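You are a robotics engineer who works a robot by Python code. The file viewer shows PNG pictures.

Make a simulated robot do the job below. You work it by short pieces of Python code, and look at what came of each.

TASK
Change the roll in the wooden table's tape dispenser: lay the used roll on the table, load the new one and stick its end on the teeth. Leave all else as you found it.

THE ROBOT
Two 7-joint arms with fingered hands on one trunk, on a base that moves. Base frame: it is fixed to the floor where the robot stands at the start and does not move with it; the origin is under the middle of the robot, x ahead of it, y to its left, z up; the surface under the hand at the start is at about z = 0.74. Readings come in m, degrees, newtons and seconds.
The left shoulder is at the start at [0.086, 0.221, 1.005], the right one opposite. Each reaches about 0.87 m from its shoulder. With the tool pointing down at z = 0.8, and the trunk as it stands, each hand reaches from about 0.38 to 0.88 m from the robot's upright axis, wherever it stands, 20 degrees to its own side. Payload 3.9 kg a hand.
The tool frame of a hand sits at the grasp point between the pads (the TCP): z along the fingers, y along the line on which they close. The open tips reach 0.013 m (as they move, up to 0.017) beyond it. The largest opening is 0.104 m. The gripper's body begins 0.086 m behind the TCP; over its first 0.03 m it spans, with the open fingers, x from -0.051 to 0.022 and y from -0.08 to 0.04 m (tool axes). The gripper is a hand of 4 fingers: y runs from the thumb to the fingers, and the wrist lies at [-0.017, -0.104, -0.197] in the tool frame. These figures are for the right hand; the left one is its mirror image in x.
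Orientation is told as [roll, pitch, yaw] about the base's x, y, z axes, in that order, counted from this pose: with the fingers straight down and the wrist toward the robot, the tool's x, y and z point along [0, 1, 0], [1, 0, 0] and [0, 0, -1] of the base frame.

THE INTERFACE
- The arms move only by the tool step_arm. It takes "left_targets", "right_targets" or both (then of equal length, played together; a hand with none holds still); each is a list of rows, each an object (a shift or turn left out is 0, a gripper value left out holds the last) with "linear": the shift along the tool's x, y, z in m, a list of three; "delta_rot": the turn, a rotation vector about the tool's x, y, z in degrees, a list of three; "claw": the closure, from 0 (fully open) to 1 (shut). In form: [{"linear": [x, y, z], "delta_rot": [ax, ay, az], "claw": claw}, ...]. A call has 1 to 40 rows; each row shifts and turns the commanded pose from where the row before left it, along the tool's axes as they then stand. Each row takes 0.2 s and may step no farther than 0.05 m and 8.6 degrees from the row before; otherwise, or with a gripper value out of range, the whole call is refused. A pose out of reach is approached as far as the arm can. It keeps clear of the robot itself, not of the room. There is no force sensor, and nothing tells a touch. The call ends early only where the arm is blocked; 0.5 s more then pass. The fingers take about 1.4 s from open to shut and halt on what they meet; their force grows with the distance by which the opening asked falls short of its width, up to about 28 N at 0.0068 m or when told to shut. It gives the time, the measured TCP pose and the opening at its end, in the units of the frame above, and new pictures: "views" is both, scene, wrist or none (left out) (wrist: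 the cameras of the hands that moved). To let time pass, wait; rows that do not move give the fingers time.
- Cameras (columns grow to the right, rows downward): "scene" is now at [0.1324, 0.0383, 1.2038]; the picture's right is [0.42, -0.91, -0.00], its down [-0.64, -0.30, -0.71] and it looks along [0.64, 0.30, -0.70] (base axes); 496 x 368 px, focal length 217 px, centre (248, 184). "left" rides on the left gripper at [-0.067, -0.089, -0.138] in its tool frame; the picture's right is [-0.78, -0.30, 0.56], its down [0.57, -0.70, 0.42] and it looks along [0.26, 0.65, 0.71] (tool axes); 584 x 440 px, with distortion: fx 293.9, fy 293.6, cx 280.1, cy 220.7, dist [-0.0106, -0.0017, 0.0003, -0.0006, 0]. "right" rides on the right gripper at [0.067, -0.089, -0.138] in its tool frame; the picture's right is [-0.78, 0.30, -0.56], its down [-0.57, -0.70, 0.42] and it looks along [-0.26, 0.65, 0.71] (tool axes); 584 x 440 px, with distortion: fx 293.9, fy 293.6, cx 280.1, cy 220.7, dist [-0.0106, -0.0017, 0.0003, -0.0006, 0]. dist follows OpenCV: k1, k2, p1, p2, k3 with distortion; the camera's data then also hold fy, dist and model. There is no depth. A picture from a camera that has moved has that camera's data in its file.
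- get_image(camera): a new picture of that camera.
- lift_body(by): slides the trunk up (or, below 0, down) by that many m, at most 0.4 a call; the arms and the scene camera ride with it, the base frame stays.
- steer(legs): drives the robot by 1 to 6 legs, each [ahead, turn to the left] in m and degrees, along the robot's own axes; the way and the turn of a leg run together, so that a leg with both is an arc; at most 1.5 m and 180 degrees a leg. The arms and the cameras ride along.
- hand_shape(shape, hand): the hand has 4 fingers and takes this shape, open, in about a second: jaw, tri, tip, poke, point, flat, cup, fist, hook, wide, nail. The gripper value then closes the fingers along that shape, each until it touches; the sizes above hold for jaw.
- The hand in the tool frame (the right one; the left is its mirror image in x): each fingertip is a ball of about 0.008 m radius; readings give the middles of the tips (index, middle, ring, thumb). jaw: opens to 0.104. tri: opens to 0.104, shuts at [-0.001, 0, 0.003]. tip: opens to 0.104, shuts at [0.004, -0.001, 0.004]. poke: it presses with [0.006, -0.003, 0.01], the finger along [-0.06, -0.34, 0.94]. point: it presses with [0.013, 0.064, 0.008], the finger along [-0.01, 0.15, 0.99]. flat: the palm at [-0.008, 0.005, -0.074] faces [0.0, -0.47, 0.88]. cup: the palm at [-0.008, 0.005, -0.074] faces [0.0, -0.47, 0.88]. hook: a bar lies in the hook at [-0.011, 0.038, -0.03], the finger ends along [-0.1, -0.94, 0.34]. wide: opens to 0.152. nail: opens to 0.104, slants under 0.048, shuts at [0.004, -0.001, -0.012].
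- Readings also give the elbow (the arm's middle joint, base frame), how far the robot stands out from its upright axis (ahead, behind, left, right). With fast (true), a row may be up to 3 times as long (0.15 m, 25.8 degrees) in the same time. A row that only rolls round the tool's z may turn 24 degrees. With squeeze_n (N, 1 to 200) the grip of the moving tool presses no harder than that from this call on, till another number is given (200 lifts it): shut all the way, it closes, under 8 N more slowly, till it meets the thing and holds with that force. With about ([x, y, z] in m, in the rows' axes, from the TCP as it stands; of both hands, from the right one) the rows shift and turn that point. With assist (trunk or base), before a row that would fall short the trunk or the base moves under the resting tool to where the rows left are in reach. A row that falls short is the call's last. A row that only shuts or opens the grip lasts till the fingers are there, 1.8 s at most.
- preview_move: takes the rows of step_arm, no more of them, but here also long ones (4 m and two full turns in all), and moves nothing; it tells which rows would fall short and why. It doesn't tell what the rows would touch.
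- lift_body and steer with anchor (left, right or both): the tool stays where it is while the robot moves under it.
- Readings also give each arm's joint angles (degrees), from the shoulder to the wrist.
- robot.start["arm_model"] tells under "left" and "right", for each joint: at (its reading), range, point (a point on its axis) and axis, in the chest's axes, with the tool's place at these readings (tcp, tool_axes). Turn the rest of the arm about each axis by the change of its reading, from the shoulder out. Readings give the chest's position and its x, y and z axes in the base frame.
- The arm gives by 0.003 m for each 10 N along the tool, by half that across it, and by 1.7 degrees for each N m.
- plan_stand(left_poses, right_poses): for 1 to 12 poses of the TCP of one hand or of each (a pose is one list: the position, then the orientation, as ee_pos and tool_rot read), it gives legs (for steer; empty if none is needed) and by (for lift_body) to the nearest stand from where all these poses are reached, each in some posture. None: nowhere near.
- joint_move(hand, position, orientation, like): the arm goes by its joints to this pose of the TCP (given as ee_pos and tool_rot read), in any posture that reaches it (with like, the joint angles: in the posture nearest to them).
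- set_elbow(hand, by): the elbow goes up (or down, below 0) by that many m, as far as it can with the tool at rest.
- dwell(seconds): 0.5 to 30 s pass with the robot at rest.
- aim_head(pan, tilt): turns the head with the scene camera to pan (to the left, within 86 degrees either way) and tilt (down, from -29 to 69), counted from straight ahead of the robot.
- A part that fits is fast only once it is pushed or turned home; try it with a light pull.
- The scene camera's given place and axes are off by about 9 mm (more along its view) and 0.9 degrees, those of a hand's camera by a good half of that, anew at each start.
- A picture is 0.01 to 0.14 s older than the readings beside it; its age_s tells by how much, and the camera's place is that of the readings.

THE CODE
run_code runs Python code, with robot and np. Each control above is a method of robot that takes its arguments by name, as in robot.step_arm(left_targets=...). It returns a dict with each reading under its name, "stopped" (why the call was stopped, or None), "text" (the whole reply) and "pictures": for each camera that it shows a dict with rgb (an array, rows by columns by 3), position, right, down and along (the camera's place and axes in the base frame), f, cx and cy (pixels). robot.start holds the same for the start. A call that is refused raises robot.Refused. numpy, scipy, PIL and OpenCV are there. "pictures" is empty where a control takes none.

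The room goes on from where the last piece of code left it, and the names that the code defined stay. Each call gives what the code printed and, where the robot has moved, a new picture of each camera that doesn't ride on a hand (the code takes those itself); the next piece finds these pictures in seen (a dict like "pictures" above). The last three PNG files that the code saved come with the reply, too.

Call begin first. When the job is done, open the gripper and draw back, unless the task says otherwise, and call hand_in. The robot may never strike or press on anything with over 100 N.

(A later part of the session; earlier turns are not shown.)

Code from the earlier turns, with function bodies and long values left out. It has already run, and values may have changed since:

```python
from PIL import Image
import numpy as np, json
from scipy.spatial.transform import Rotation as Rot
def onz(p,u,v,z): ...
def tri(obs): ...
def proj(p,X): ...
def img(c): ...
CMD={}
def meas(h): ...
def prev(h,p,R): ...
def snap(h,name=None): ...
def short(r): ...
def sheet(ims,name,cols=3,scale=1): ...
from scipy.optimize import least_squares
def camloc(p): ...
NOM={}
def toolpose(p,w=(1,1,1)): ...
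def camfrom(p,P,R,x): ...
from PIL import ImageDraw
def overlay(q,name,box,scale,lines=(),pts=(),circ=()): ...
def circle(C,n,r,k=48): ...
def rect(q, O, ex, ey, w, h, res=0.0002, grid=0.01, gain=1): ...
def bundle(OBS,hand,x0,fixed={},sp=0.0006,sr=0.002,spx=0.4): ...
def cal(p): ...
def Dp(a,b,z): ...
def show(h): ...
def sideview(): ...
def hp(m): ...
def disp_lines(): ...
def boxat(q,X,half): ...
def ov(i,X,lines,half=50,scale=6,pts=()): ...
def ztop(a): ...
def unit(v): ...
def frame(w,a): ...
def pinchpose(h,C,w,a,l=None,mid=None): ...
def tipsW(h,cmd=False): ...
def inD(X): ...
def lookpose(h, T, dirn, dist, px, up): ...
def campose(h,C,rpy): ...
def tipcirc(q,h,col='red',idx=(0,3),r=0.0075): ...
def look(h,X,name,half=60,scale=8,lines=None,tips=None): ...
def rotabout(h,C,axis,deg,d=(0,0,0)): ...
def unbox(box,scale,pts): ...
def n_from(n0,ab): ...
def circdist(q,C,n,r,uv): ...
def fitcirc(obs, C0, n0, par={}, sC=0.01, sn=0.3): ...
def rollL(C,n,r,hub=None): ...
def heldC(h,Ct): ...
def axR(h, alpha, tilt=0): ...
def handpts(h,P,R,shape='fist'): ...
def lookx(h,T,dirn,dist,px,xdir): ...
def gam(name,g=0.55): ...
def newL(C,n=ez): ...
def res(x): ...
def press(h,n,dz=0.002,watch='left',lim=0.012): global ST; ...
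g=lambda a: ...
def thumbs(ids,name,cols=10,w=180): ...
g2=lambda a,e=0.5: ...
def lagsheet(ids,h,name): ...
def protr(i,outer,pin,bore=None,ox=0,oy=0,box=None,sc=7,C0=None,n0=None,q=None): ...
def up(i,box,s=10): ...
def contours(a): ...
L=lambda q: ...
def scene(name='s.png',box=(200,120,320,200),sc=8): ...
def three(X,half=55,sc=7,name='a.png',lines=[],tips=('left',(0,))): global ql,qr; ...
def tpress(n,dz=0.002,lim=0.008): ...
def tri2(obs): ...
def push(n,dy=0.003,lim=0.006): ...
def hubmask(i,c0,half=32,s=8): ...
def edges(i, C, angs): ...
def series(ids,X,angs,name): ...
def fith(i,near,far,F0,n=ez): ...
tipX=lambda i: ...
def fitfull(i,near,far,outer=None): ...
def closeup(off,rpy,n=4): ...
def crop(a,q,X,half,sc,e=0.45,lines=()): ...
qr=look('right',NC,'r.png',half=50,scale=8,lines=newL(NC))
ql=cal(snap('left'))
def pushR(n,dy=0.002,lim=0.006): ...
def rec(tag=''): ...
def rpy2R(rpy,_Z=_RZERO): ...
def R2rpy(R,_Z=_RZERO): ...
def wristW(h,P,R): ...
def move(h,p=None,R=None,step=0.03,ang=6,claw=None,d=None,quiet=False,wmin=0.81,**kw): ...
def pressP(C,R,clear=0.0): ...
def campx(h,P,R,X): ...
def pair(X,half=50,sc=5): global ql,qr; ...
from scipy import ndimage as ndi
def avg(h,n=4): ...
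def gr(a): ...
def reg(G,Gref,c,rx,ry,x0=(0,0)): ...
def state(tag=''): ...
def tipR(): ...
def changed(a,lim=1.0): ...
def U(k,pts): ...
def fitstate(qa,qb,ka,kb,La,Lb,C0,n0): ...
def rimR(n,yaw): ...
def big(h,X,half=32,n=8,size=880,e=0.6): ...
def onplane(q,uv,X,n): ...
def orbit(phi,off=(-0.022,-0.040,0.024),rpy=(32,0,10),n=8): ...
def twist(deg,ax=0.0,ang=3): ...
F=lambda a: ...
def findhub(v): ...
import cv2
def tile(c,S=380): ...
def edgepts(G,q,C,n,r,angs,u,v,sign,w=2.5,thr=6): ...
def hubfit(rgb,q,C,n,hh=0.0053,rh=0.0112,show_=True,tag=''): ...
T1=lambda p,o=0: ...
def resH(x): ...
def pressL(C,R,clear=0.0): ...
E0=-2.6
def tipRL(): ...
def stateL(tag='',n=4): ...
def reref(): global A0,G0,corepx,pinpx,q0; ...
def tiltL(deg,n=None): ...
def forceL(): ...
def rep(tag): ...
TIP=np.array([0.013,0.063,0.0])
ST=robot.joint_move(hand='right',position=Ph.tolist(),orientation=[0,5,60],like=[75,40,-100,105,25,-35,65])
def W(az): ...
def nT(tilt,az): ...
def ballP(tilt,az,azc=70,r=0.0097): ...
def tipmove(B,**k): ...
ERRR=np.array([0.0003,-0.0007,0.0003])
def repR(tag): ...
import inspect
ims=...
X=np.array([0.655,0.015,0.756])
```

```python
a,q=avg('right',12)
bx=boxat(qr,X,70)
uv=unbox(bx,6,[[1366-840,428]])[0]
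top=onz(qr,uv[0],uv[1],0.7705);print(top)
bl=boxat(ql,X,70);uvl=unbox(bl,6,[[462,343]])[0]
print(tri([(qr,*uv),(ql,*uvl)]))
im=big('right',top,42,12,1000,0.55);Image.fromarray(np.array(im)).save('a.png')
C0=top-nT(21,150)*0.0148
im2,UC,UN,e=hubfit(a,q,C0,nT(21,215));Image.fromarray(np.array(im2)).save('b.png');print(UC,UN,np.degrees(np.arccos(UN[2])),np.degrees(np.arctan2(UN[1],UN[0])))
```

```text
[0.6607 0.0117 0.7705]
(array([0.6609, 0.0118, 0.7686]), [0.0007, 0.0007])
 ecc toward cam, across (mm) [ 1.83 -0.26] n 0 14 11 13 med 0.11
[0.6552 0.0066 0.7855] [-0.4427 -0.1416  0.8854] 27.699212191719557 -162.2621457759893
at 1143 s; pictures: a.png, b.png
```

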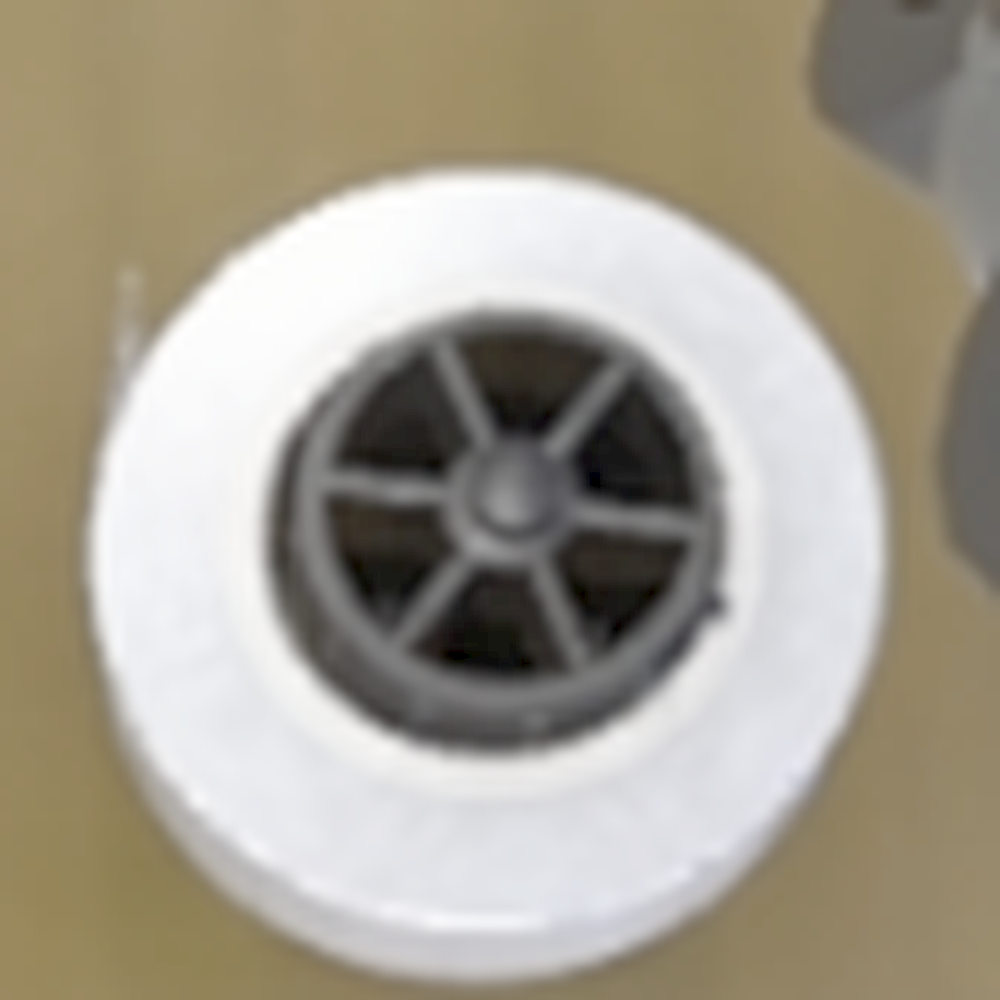

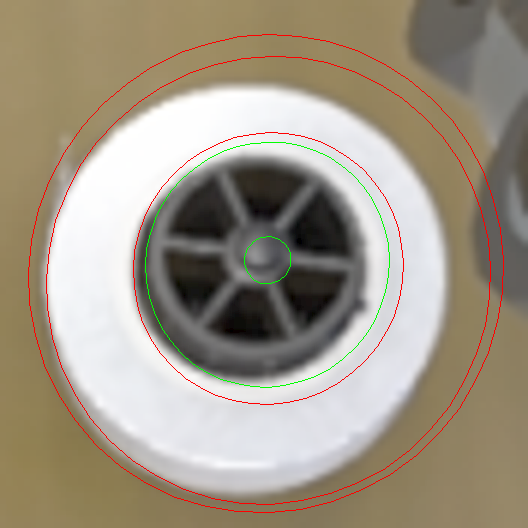

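```python
from scipy.spatial import ConvexHull
def outline(q,rgb,X,half=48):
    bx=boxat(q,X,half);s=4
    im=np.array(Image.fromarray(rgb.clip(0,255).astype(np.uint8)).crop(bx).resize((2*half*s,2*half*s),Image.BICUBIC)).astype(float)
    B=im[...,2]-0.55*im[...,0]
    bg=np.median(np.r_[B[:8].ravel(),B[-8:].ravel(),B[:,:8].ravel()]);hi=np.percentile(B,90)
    m=ndi.binary_fill_holes(ndi.binary_opening(B>(bg+hi)/2,iterations=5))
    lab,_=ndi.label(m);m=lab==lab[half*s,half*s]
    c=max(cv2.findContours(m.astype(np.uint8),cv2.RETR_EXTERNAL,cv2.CHAIN_APPROX_NONE)[0],key=len)[:,0]
    return unbox(bx,s,c[::8]+0.5)
def hulld(q,C,n,r,pts,hw=0.006):
    P=proj(q,np.r_[circle(C+n*hw,n,r,72),circle(C-n*hw,n,r,72)]);H=ConvexHull(P)
    return (pts@H.equations[:,:2].T+H.equations[:,2]).max(1)
def fitrest(q,rgb,pinuv,az0,half=48,tilt=21,zp=0.744):
    T=onz(q,*pinuv,0.7705);pts=outline(q,rgb,T-[0,0,0.008],half)
    def mod(x):
        n=nT(x[3],x[2]);Pn=np.array([x[0],x[1],zp]);return Pn,n,Pn+n*0.0133
    def res(x):
        Pn,n,C=mod(x)
        return np.r_[hulld(q,C,n,x[4],pts)/0.5,(proj(q,Pn+n*0.028)[0]-pinuv)/0.3,(x[3]-tilt)/1.0,(x[4]-0.0223)/0.0003]
    p=T-nT(tilt,az0)*0.028
    s=least_squares(res,[p[0],p[1],az0,tilt,0.0223],x_scale=[.001,.001,3,2,.0003],loss='cauchy')
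    print('fit',s.x,'med',np.median(abs(s.fun))*0.5);return mod(s.x)+(s.x[2],)
def restL(Pn,n): 
    C=Pn+n*0.0133;return rollL(C,n,0.0223,[0.0113])+[(circle(C+n*0.006,n,0.0128),'red')]
pin=unbox(boxat(q,top,42),1000/84,[[512,490]])[0]
PIN,UN,UC,AZ=fitrest(q,a,pin,205)
three(UC,55,8,'a.png',lines=restL(PIN,UN),tips=None)
nb=onplane(q,unbox(boxat(q,top,42),1000/84,[[716,603]])[0],UC+UN*0.006,UN)-UC-UN*0.006
print('nub az',np.degrees(np.arctan2(nb[1],nb[0])),np.linalg.norm(nb))
```

```text
fit [  0.6713   0.0105 169.0854  22.8355   0.0223] med 0.13648701992190126
nub az -22.484163608784836 0.013168399017206772
at 1143 s; pictures: a.png
```

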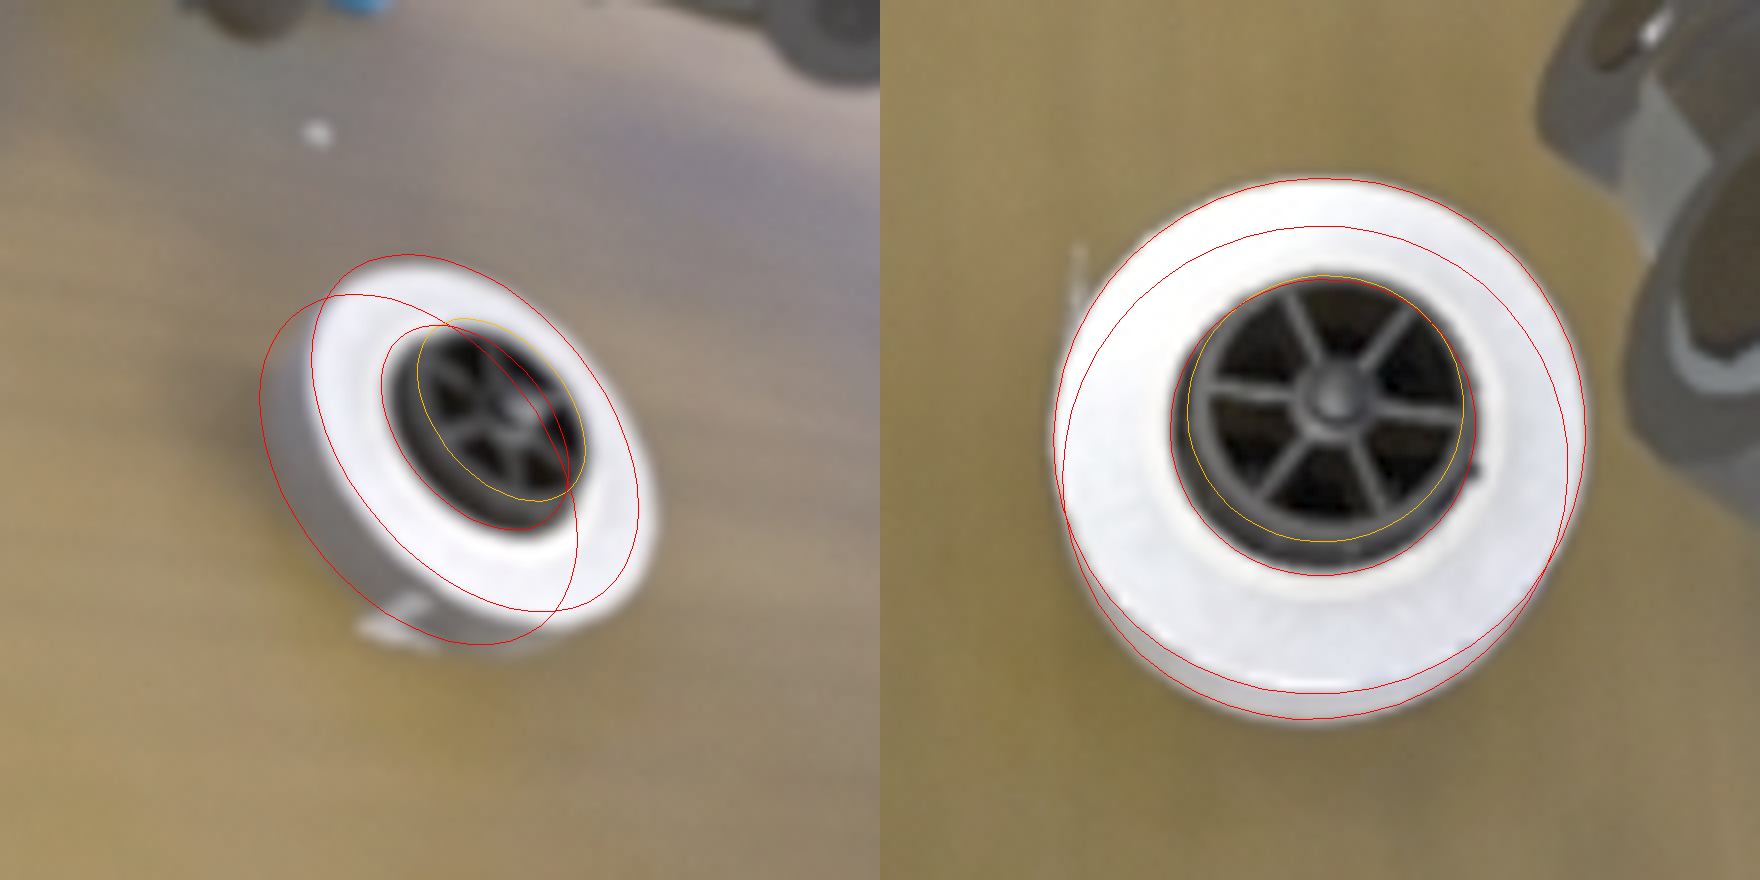

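```python
def upr(q,X,w=0.08,size=700,rgb=None,lines=(),up=(0,0,1),e=0.7):
    X=np.array(X,float);d=unit(X-q['position']);r=unit(np.cross(d,up));u=np.cross(r,d)
    g=(np.arange(size)+0.5)/size*w-w/2;G=X+g[None,:,None]*r-g[:,None,None]*u
    uv=proj(q,G.reshape(-1,3)).reshape(size,size,2).astype(np.float32)
    src=(q['rgb'] if rgb is None else rgb).astype(np.float32)
    im=Image.fromarray(cv2.remap(src,uv[...,0],uv[...,1],cv2.INTER_CUBIC).clip(0,255).astype(np.uint8));dr=ImageDraw.Draw(im);D=np.linalg.norm(X-q['position'])
    for L,col in lines:
        Y=np.array(L)-q['position'];Y=Y*(D/(Y@d))[:,None]+q['position']-X
        dr.line([tuple(t) for t in np.c_[(Y@r+w/2),(w/2-Y@u)]/w*size],fill=col,width=1)
    return g2(np.array(im),e)
def up2(X,w=0.08,size=700,n=3,lines=(),tips=None,hs=('left','right')):
    global ql,qr
    out=[]
    for h in hs:
        a,q=avg(h,n)
        if h=='left': ql=q
        else: qr=q
        L=list(lines)+(tipcirc(q,tips[0],'yellow',tips[1]) if tips else [])
        out.append(upr(q,X,w,size,a,L))
    return out
B=ballP(22.3,168,168,0.008);print(B)
move('right',np.array(B)+[0,0,0.03]-CMD['right'][1]@TIP,quiet=True)
tipmove(B+[0,0,0.008],step=0.008,quiet=True)
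sheet(up2(UC+[0,0,0.015],0.10,800,lines=restL(PIN,UN),tips=('right',(0,))),'a.png',2)
repR('hover')
```

```text
[0.6523 0.0145 0.7702]
hover z 0.7837 F tool [-3.  4. -1.] |F| 5 tip [0.013, 0.0621, -0.0003] [0.6517 0.013  0.7788] [0.1, 5.1, 59.8]
at 1145 s; pictures: scene, a.png
```

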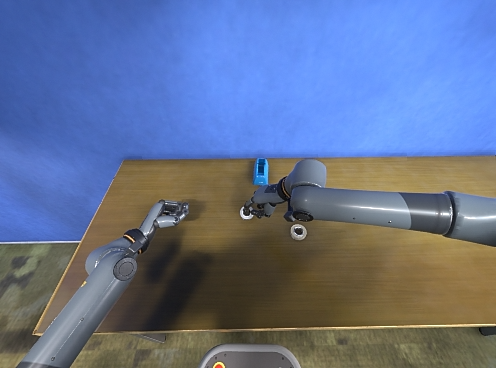

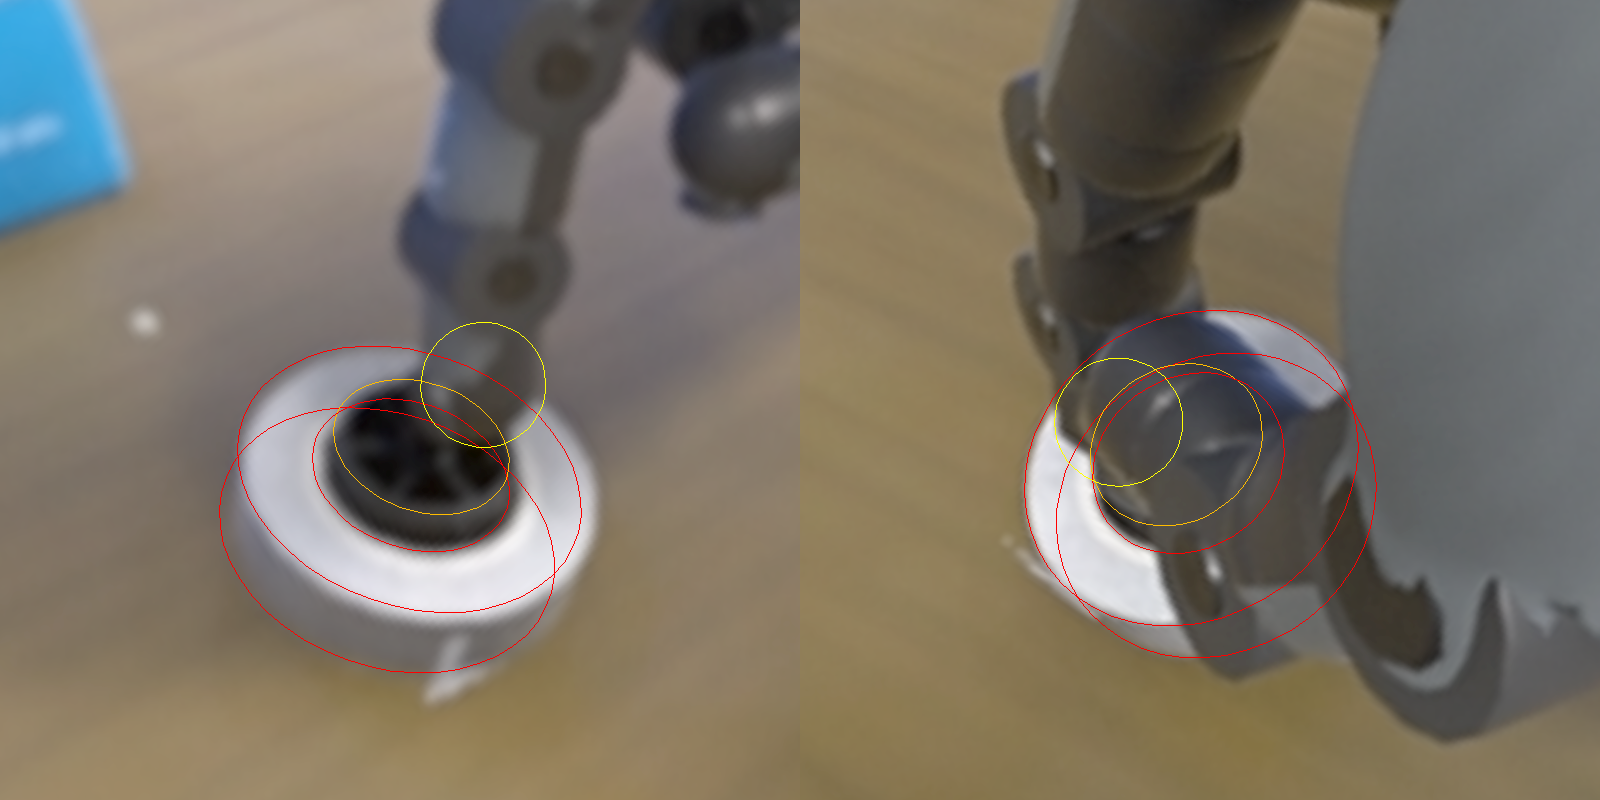

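```python
P,R=campose('left',UC+np.array([0.005,0.118,0.066]),[-62,-15,8])
print(P,wristW('left',P,R))
move('left',P,R,step=0.015,quiet=True)
sheet(up2(UC+[0,0,0.015],0.08,900,n=5,hs=('left',))+up2(UC+[0,0,0.015],0.08,900,n=1,lines=restL(PIN,UN),tips=('right',(0,)),hs=('left',)),'a.png',2)
print(tipsW('left'))
```

```text
[0.8028 0.0552 0.7256] [0.6582 0.2186 0.7736]
Traceback (most recent call last):
  File "code263", line 3, in <module>
    move('left',P,R,step=0.015,quiet=True)
    ~~~~^^^^^^^^^^^^^^^^^^^^^^^^^^^^^^^^^^
  File "code177", line 11, in move
    if min(wz)<min(wmin,wz[0]-1e-4): raise RuntimeError('wrist too low %.3f'%min(wz))
                                     ^^^^^^^^^^^^^^^^^^^^^^^^^^^^^^^^^^^^^^^^^^^^^^^^
RuntimeError: wrist too low 0.774
at 1145 s; pictures: none, as the robot has not moved
```

```python
print(CMD['left'][0],R2rpy(CMD['left'][1]),ql['position'],wristW('left',*CMD['left']),proj(ql,UC))
for P,r in [(UC+[-0.005,0.115,0.068],[-62,-15,10]),(UC+[0.03,0.10,0.062],[-66,-15,10]),(UC+[0.04,0.085,0.062],[-66,-15,10]),(UC+[0.04,0.085,0.062],[-70,-25,15])]:
    R=rpy2R(r);c=P+R@NOM['left'][0];Rc=NOM['left'][1];v=Rc.T@R.T@(UC-c)
    print(P,'cam',c,'dist',round(np.linalg.norm(c-UC),3),'az',round(np.degrees(np.arctan2(*(c-UC)[[1,0]]))),'el',round(np.degrees(np.arcsin(unit(c-UC)[2]))),'px',np.round(v[:2]/v[2]*294+[280,220]),'wrist',wristW('left',P,R))
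```

```text
[0.615 0.175 0.825] [-62. -15.  15.] [0.4769 0.2311 0.921 ] [0.4515 0.3195 0.8729] [[400.3841 326.9169]]
[0.6612 0.1265 0.8243] cam [0.5293 0.195  0.9209] dist 0.282 az 127 el 36 px [375. 355.] wrist [0.511  0.2847 0.8722]
[0.6962 0.1115 0.8183] cam [0.5645 0.1886 0.9086] dist 0.255 az 120 el 37 px [379. 395.] wrist [0.5484 0.2752 0.8537]
[0.7062 0.0965 0.8183] cam [0.5745 0.1736 0.9086] dist 0.241 az 120 el 39 px [370. 410.] wrist [0.5584 0.2602 0.8537]
[0.7062 0.0965 0.8183] cam [0.5557 0.1667 0.8805] dist 0.227 az 125 el 33 px [384. 429.] wrist [0.5448 0.2509 0.8209]
at 1145 s; pictures: none, as the robot has not moved
```

```python
Rz=lambda a:Rot.from_euler('z',a,degrees=True).as_matrix()
P=UC+Rz(-40)@np.array([0.03,0.10,0.064]);R=Rz(-40)@rpy2R([-66,-15,10])
print(P,R2rpy(R),wristW('left',P,R));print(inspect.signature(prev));prev('left',P,R)
```

```text
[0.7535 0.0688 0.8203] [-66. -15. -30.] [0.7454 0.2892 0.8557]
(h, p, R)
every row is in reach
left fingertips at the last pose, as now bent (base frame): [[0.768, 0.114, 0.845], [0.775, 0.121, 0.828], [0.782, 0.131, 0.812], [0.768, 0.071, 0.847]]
at 1145 s; pictures: scene
```

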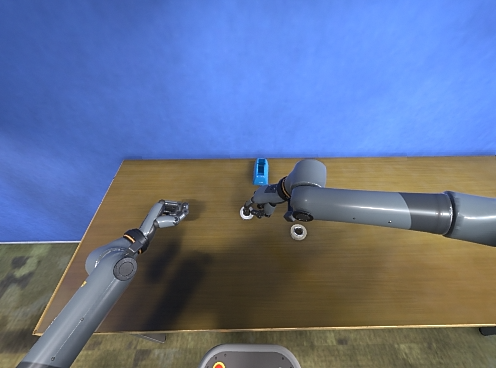

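```python
move('left',[0.73,0.16,0.83],Rz(-25)@rpy2R([-66,-15,10]),quiet=True)
move('left',P,R,step=0.02)
sheet(up2(UC+[0,0,0.015],0.08,900,n=5,hs=('left',))+up2(UC+[0,0,0.015],0.08,900,n=1,lines=restL(PIN,UN),tips=('right',(0,)),hs=('left',)),'a.png',2)
```

```text
left pos [0.7562 0.0678 0.8178] rpy [-65.9 -14.5 -30. ] gap 0.0001 err mm [ 2.7 -1.  -2.5] deg 0.51 q [37.5, 24.1, -15.7, 54.2, 112.8, -69.5, -25.9] elbow [0.4121, 0.3077, 0.9578] chest z 1.1468
at 1148 s; pictures: scene, a.png
```

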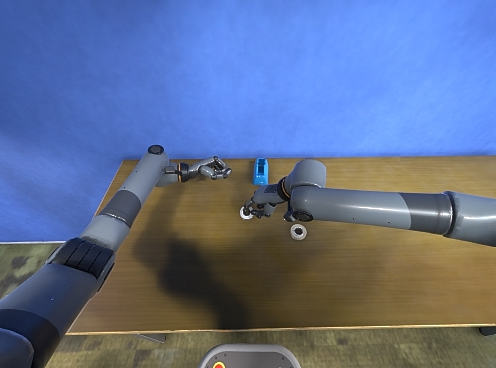

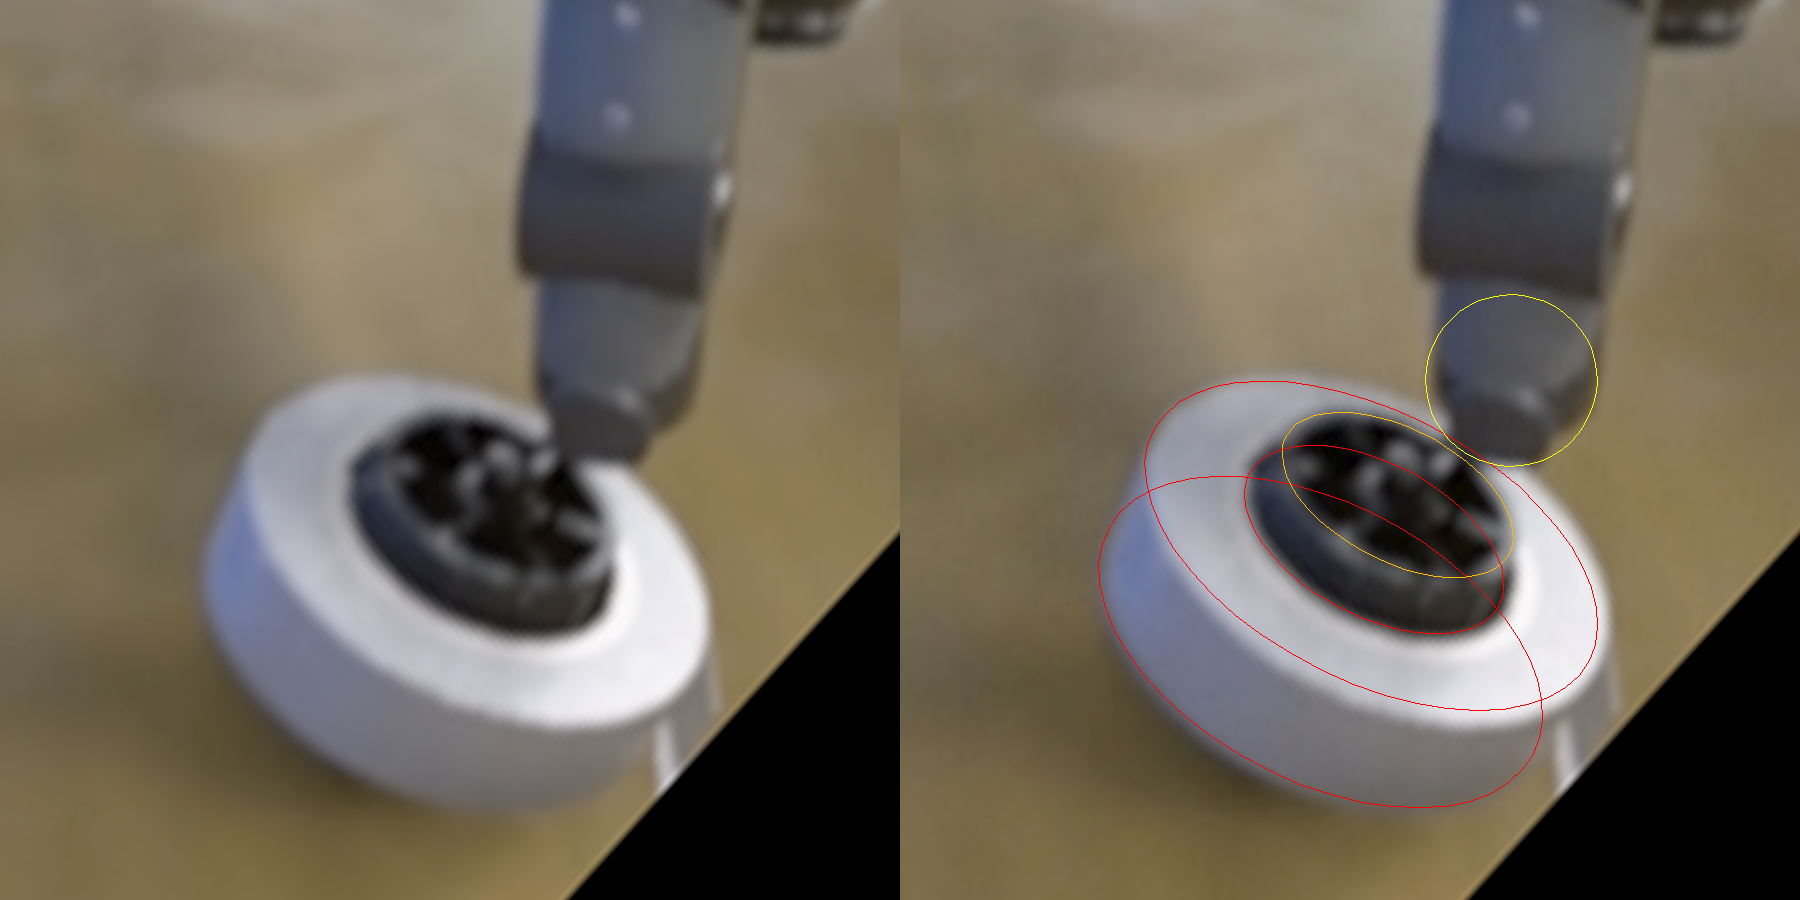

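```python
def tipdef(tag):
    P,R=meas('right');Pc,Rc=CMD['right'];t=np.array(ST['right_fingertips'][0])
    l=cal(snap('right'));P=l['P'];R=l['R']
    d=(P+R@t)-(Pc+Rc@T0+E0);fz=d[2]/0.00042
    print(tag,'cmd z %.4f'%Pc[2],'tip',np.round(P+R@t,4),'defl mm',np.round(d*1000,1),'Fz~%.0f'%fz,'finger',np.round((t-T0)*1000,1),'rot',np.round(np.degrees(Rot.from_matrix(Rc.T@R).as_rotvec()),1));return d
T0=np.array([0.013,0.0621,-0.0003]);E0=ERRR.copy()
move('right',d=-W(168)*0.001,quiet=True)
XV=UC+[0,0,0.013];ims=[]
for dz in [0.004,0.002,0.002,0.002]:
    move('right',d=[0,0,-dz],quiet=True);tipdef('')
    ims+=up2(XV,0.06,600,n=2,hs=('left',))
sheet(ims,'a.png',2)
```

```text
cmd z 0.7797 tip [0.6534 0.0128 0.7751] defl mm [ 0.2 -0.1  0.2] Fz~0 finger [0. 0. 0.] rot [-0.   0.1  0.1]
 cmd z 0.7777 tip [0.6525 0.0135 0.7731] defl mm [-0.7  0.7  0.3] Fz~1 finger [0. 0. 0.] rot [0.  0.1 0.1]
 cmd z 0.7757 tip [0.6535 0.0142 0.7711] defl mm [0.4 1.3 0.2] Fz~0 finger [0. 0. 0.] rot [0.  0.2 0.1]
 cmd z 0.7737 tip [0.6535 0.0139 0.7692] defl mm [0.3 1.  0.3] Fz~1 finger [-0.6  0.8  0.4] rot [-0.1  0.2  0.1]
at 1151 s; pictures: scene, a.png
```

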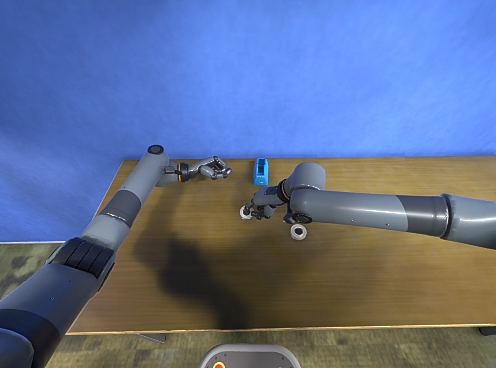

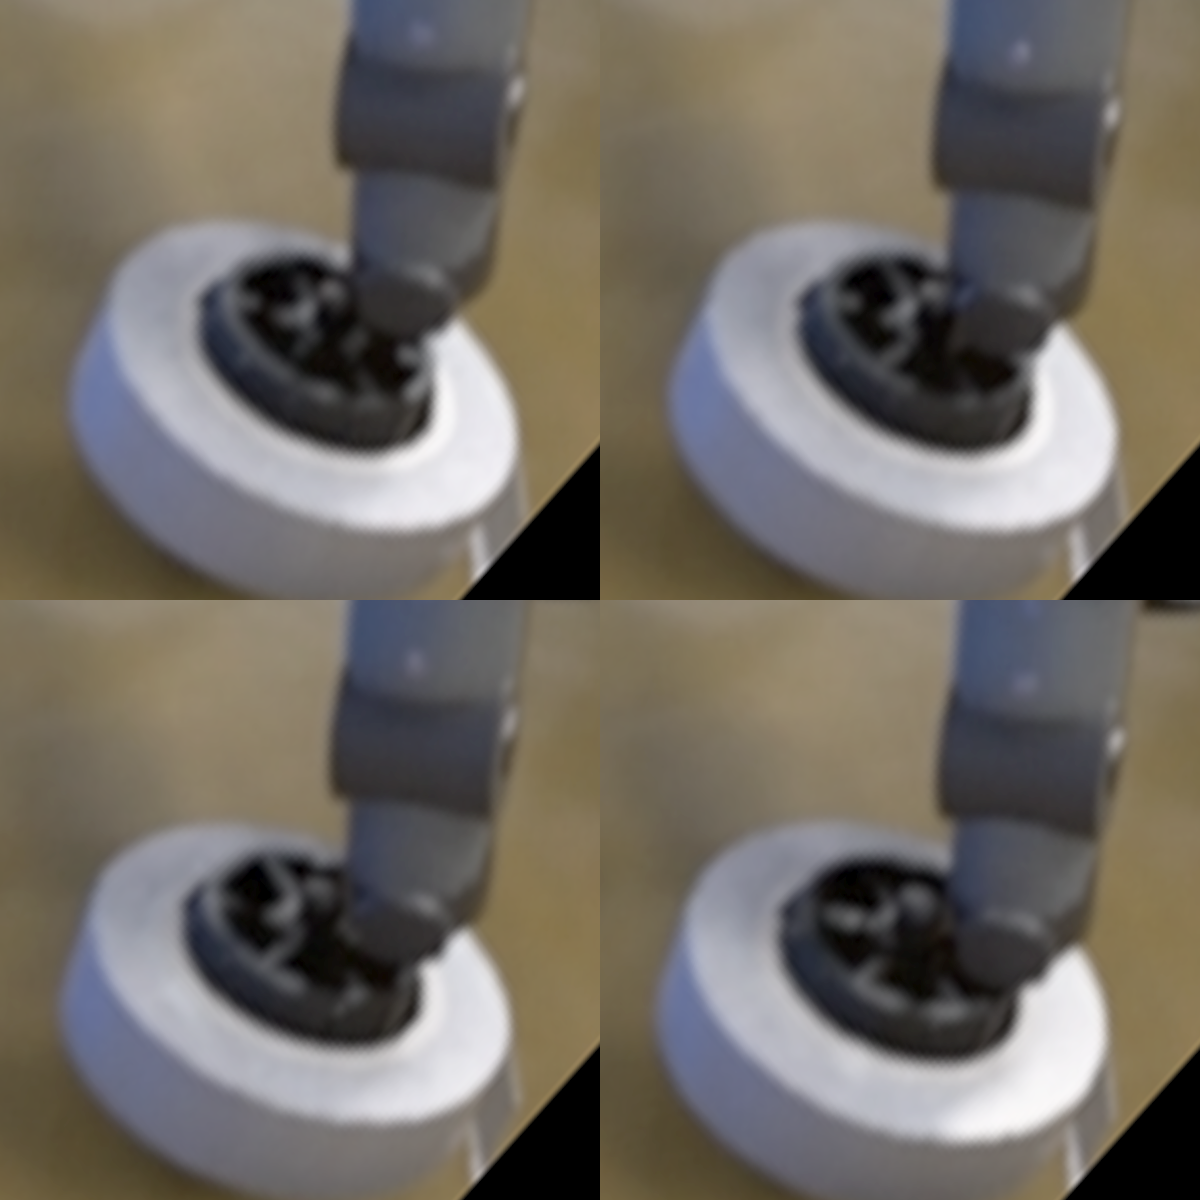

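```python
ims=[]
for dz in [0.002,0.002]:
    move('right',d=[0,0,-dz],quiet=True);tipdef('')
    ims+=up2(XV,0.06,600,n=2)
sheet(ims,'a.png',2)
```

```text
cmd z 0.7717 tip [0.6541 0.0163 0.7693] defl mm [1.  3.4 2.4] Fz~6 finger [ 0.1  2.5 -1.7] rot [-0.2  0.1 -0.1]
 cmd z 0.7697 tip [0.6547 0.0163 0.7686] defl mm [1.6 3.5 3.8] Fz~9 finger [ 0.1  2.5 -1.7] rot [-0.4  0.1 -0.1]
at 1153 s; pictures: scene, a.png
```

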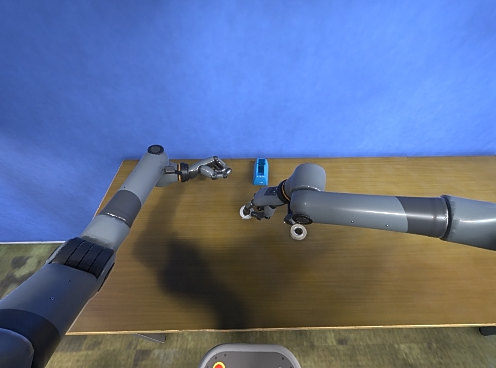

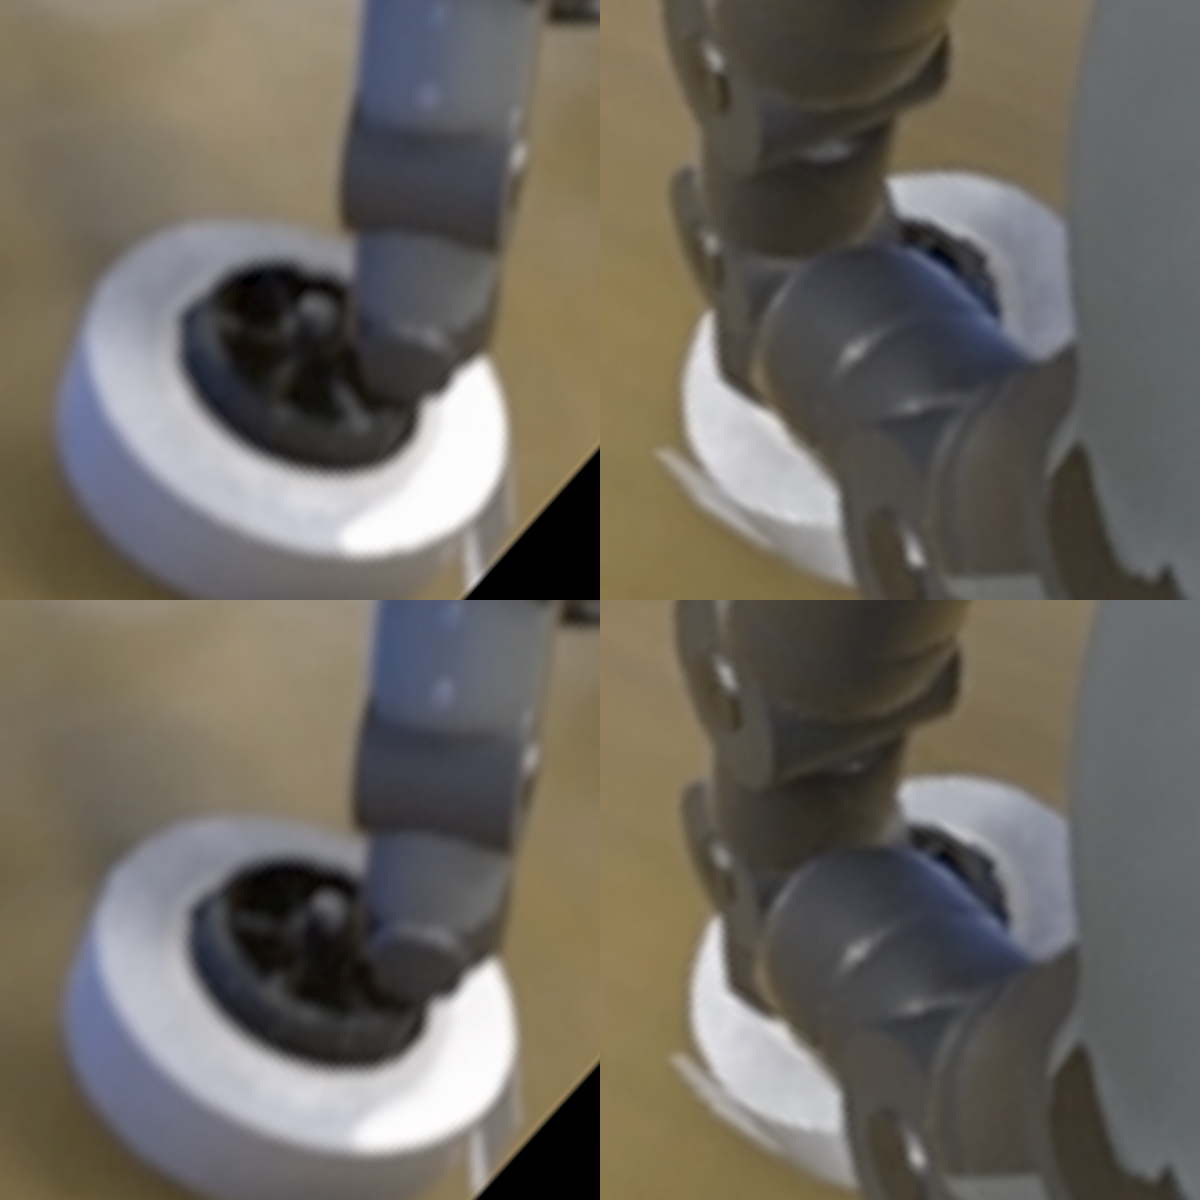

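```python
ims=[]
for dz in [0.002,0.002,0.002]:
    move('right',d=[0,0,-dz],quiet=True);d=tipdef('')
    ims+=up2(XV,0.06,500,n=2)
    if d[2]<0.003: break
sheet(ims,'a.png',2)
```

```text
cmd z 0.7677 tip [0.6525 0.0147 0.7664] defl mm [-0.6  1.8  3.5] Fz~8 finger [-0.1  0.6  0.6] rot [-0.9  0.1 -0.2]
 cmd z 0.7657 tip [0.6519 0.0168 0.7667] defl mm [-1.3  3.9  5.8] Fz~14 finger [-0.1  0.6  0.6] rot [-1.3  0.1 -0.2]
 cmd z 0.7637 tip [0.6524 0.0187 0.7667] defl mm [-0.7  5.8  7.9] Fz~19 finger [0.1 2.6 0.5] rot [-1.5 -0.  -0.3]
at 1155 s; pictures: scene, a.png
```

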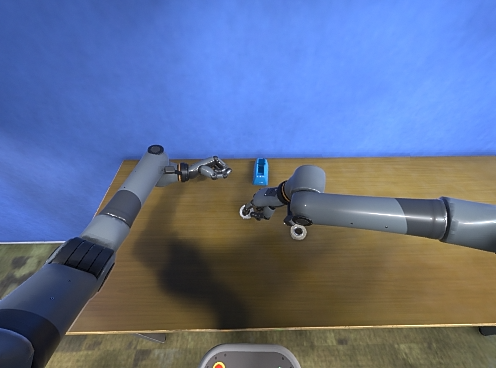

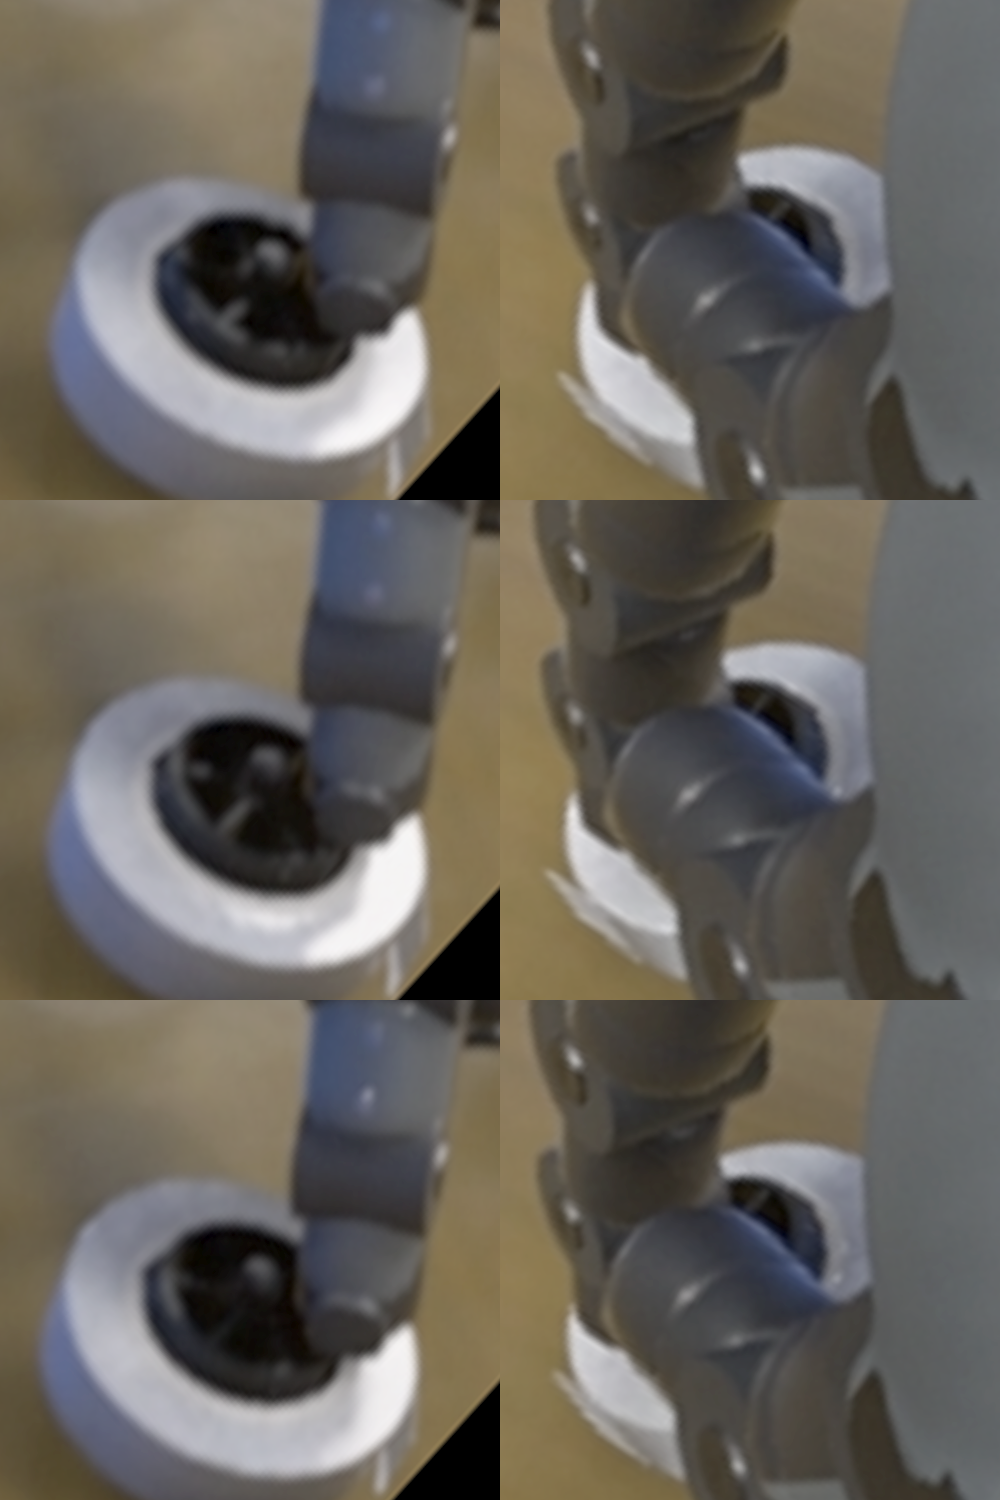

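```python
ims=[]
for dz in [0.0022,0.0022,0.0022]:
    move('right',d=[0,-0.5*dz,-dz],quiet=True);d=tipdef('')
    ims+=up2(XV,0.06,500,n=2)
    if d[2]<0.005: break
sheet(ims,'a.png',2)
```

```text
cmd z 0.7615 tip [0.6541 0.0172 0.7669] defl mm [ 0.9  5.4 10.2] Fz~24 finger [-0.6  2.8 -0.9] rot [-1.9  0.  -0.5]
 cmd z 0.7593 tip [0.6535 0.0179 0.7667] defl mm [ 0.3  7.3 12.3] Fz~29 finger [-0.6  2.8 -0.9] rot [-2.4  0.  -0.6]
 cmd z 0.7571 tip [0.6518 0.01   0.7517] defl mm [-1.4  0.4 -0.6] Fz~-1 finger [-0.2 -0.6  0.7] rot [0.1 0.  0. ]
at 1158 s; pictures: scene, a.png
```

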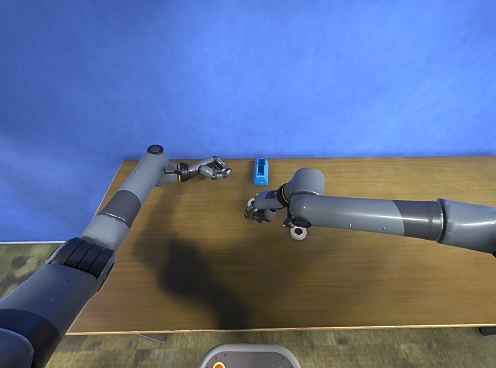

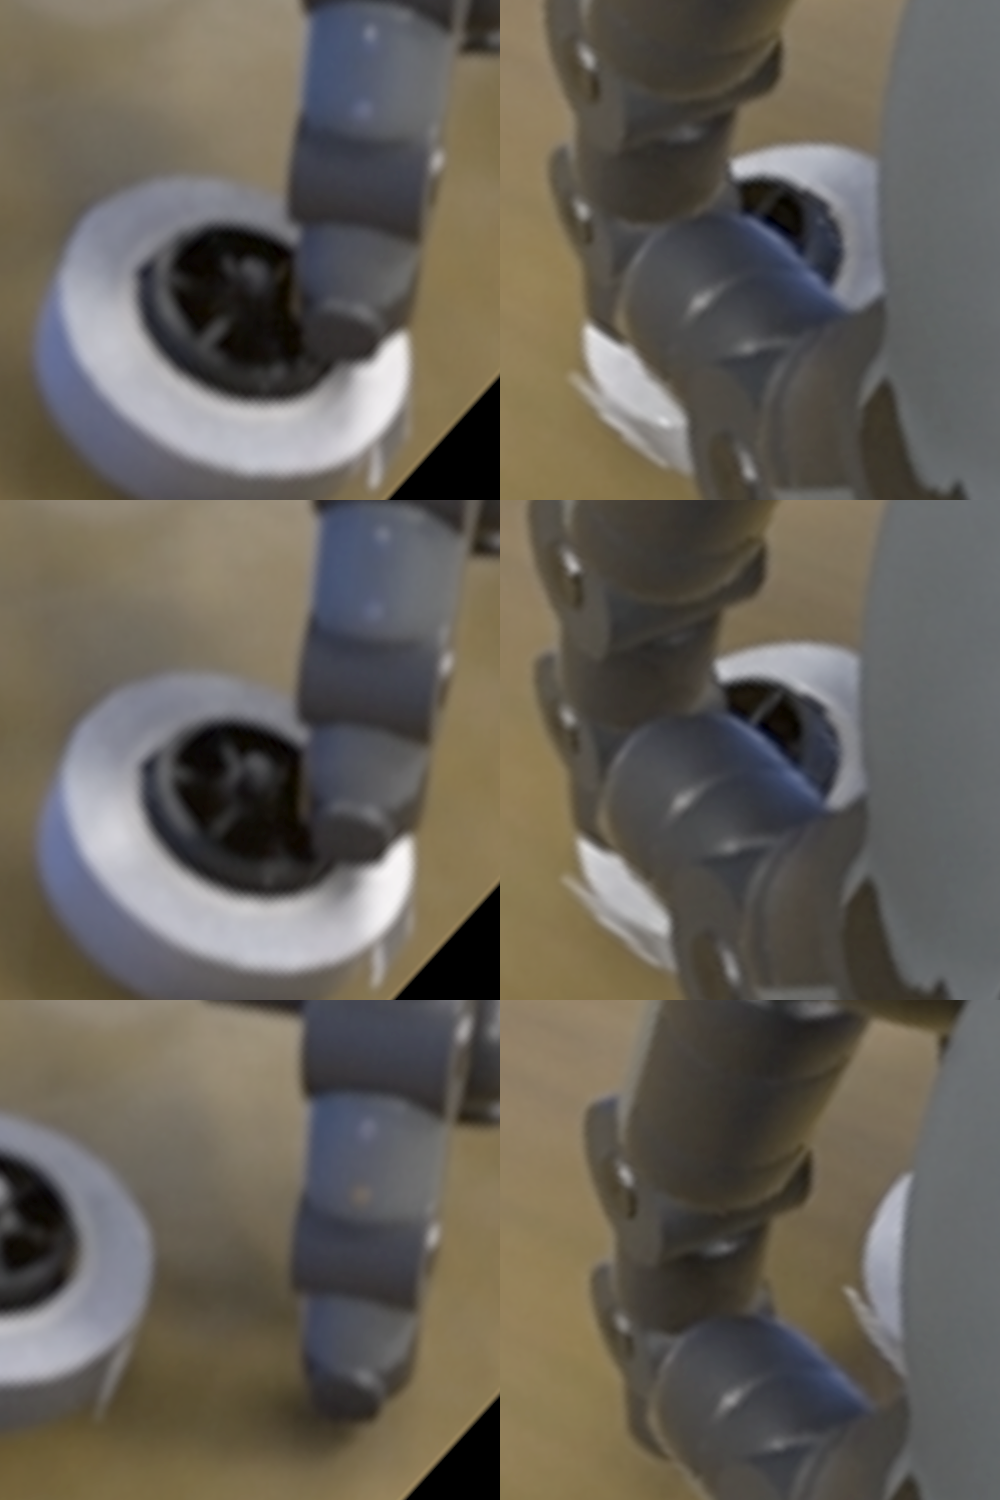

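```python
move('right',d=[0,0,0.05],step=0.01,quiet=True)
move('right',d=[0.03,-0.005,0.0],step=0.02,quiet=True)
X=np.array([0.697,0.005,0.760])
sheet(up2(X,0.09,900,n=6),'a.png',2)
```

```text
at 1161 s; pictures: scene, a.png
```

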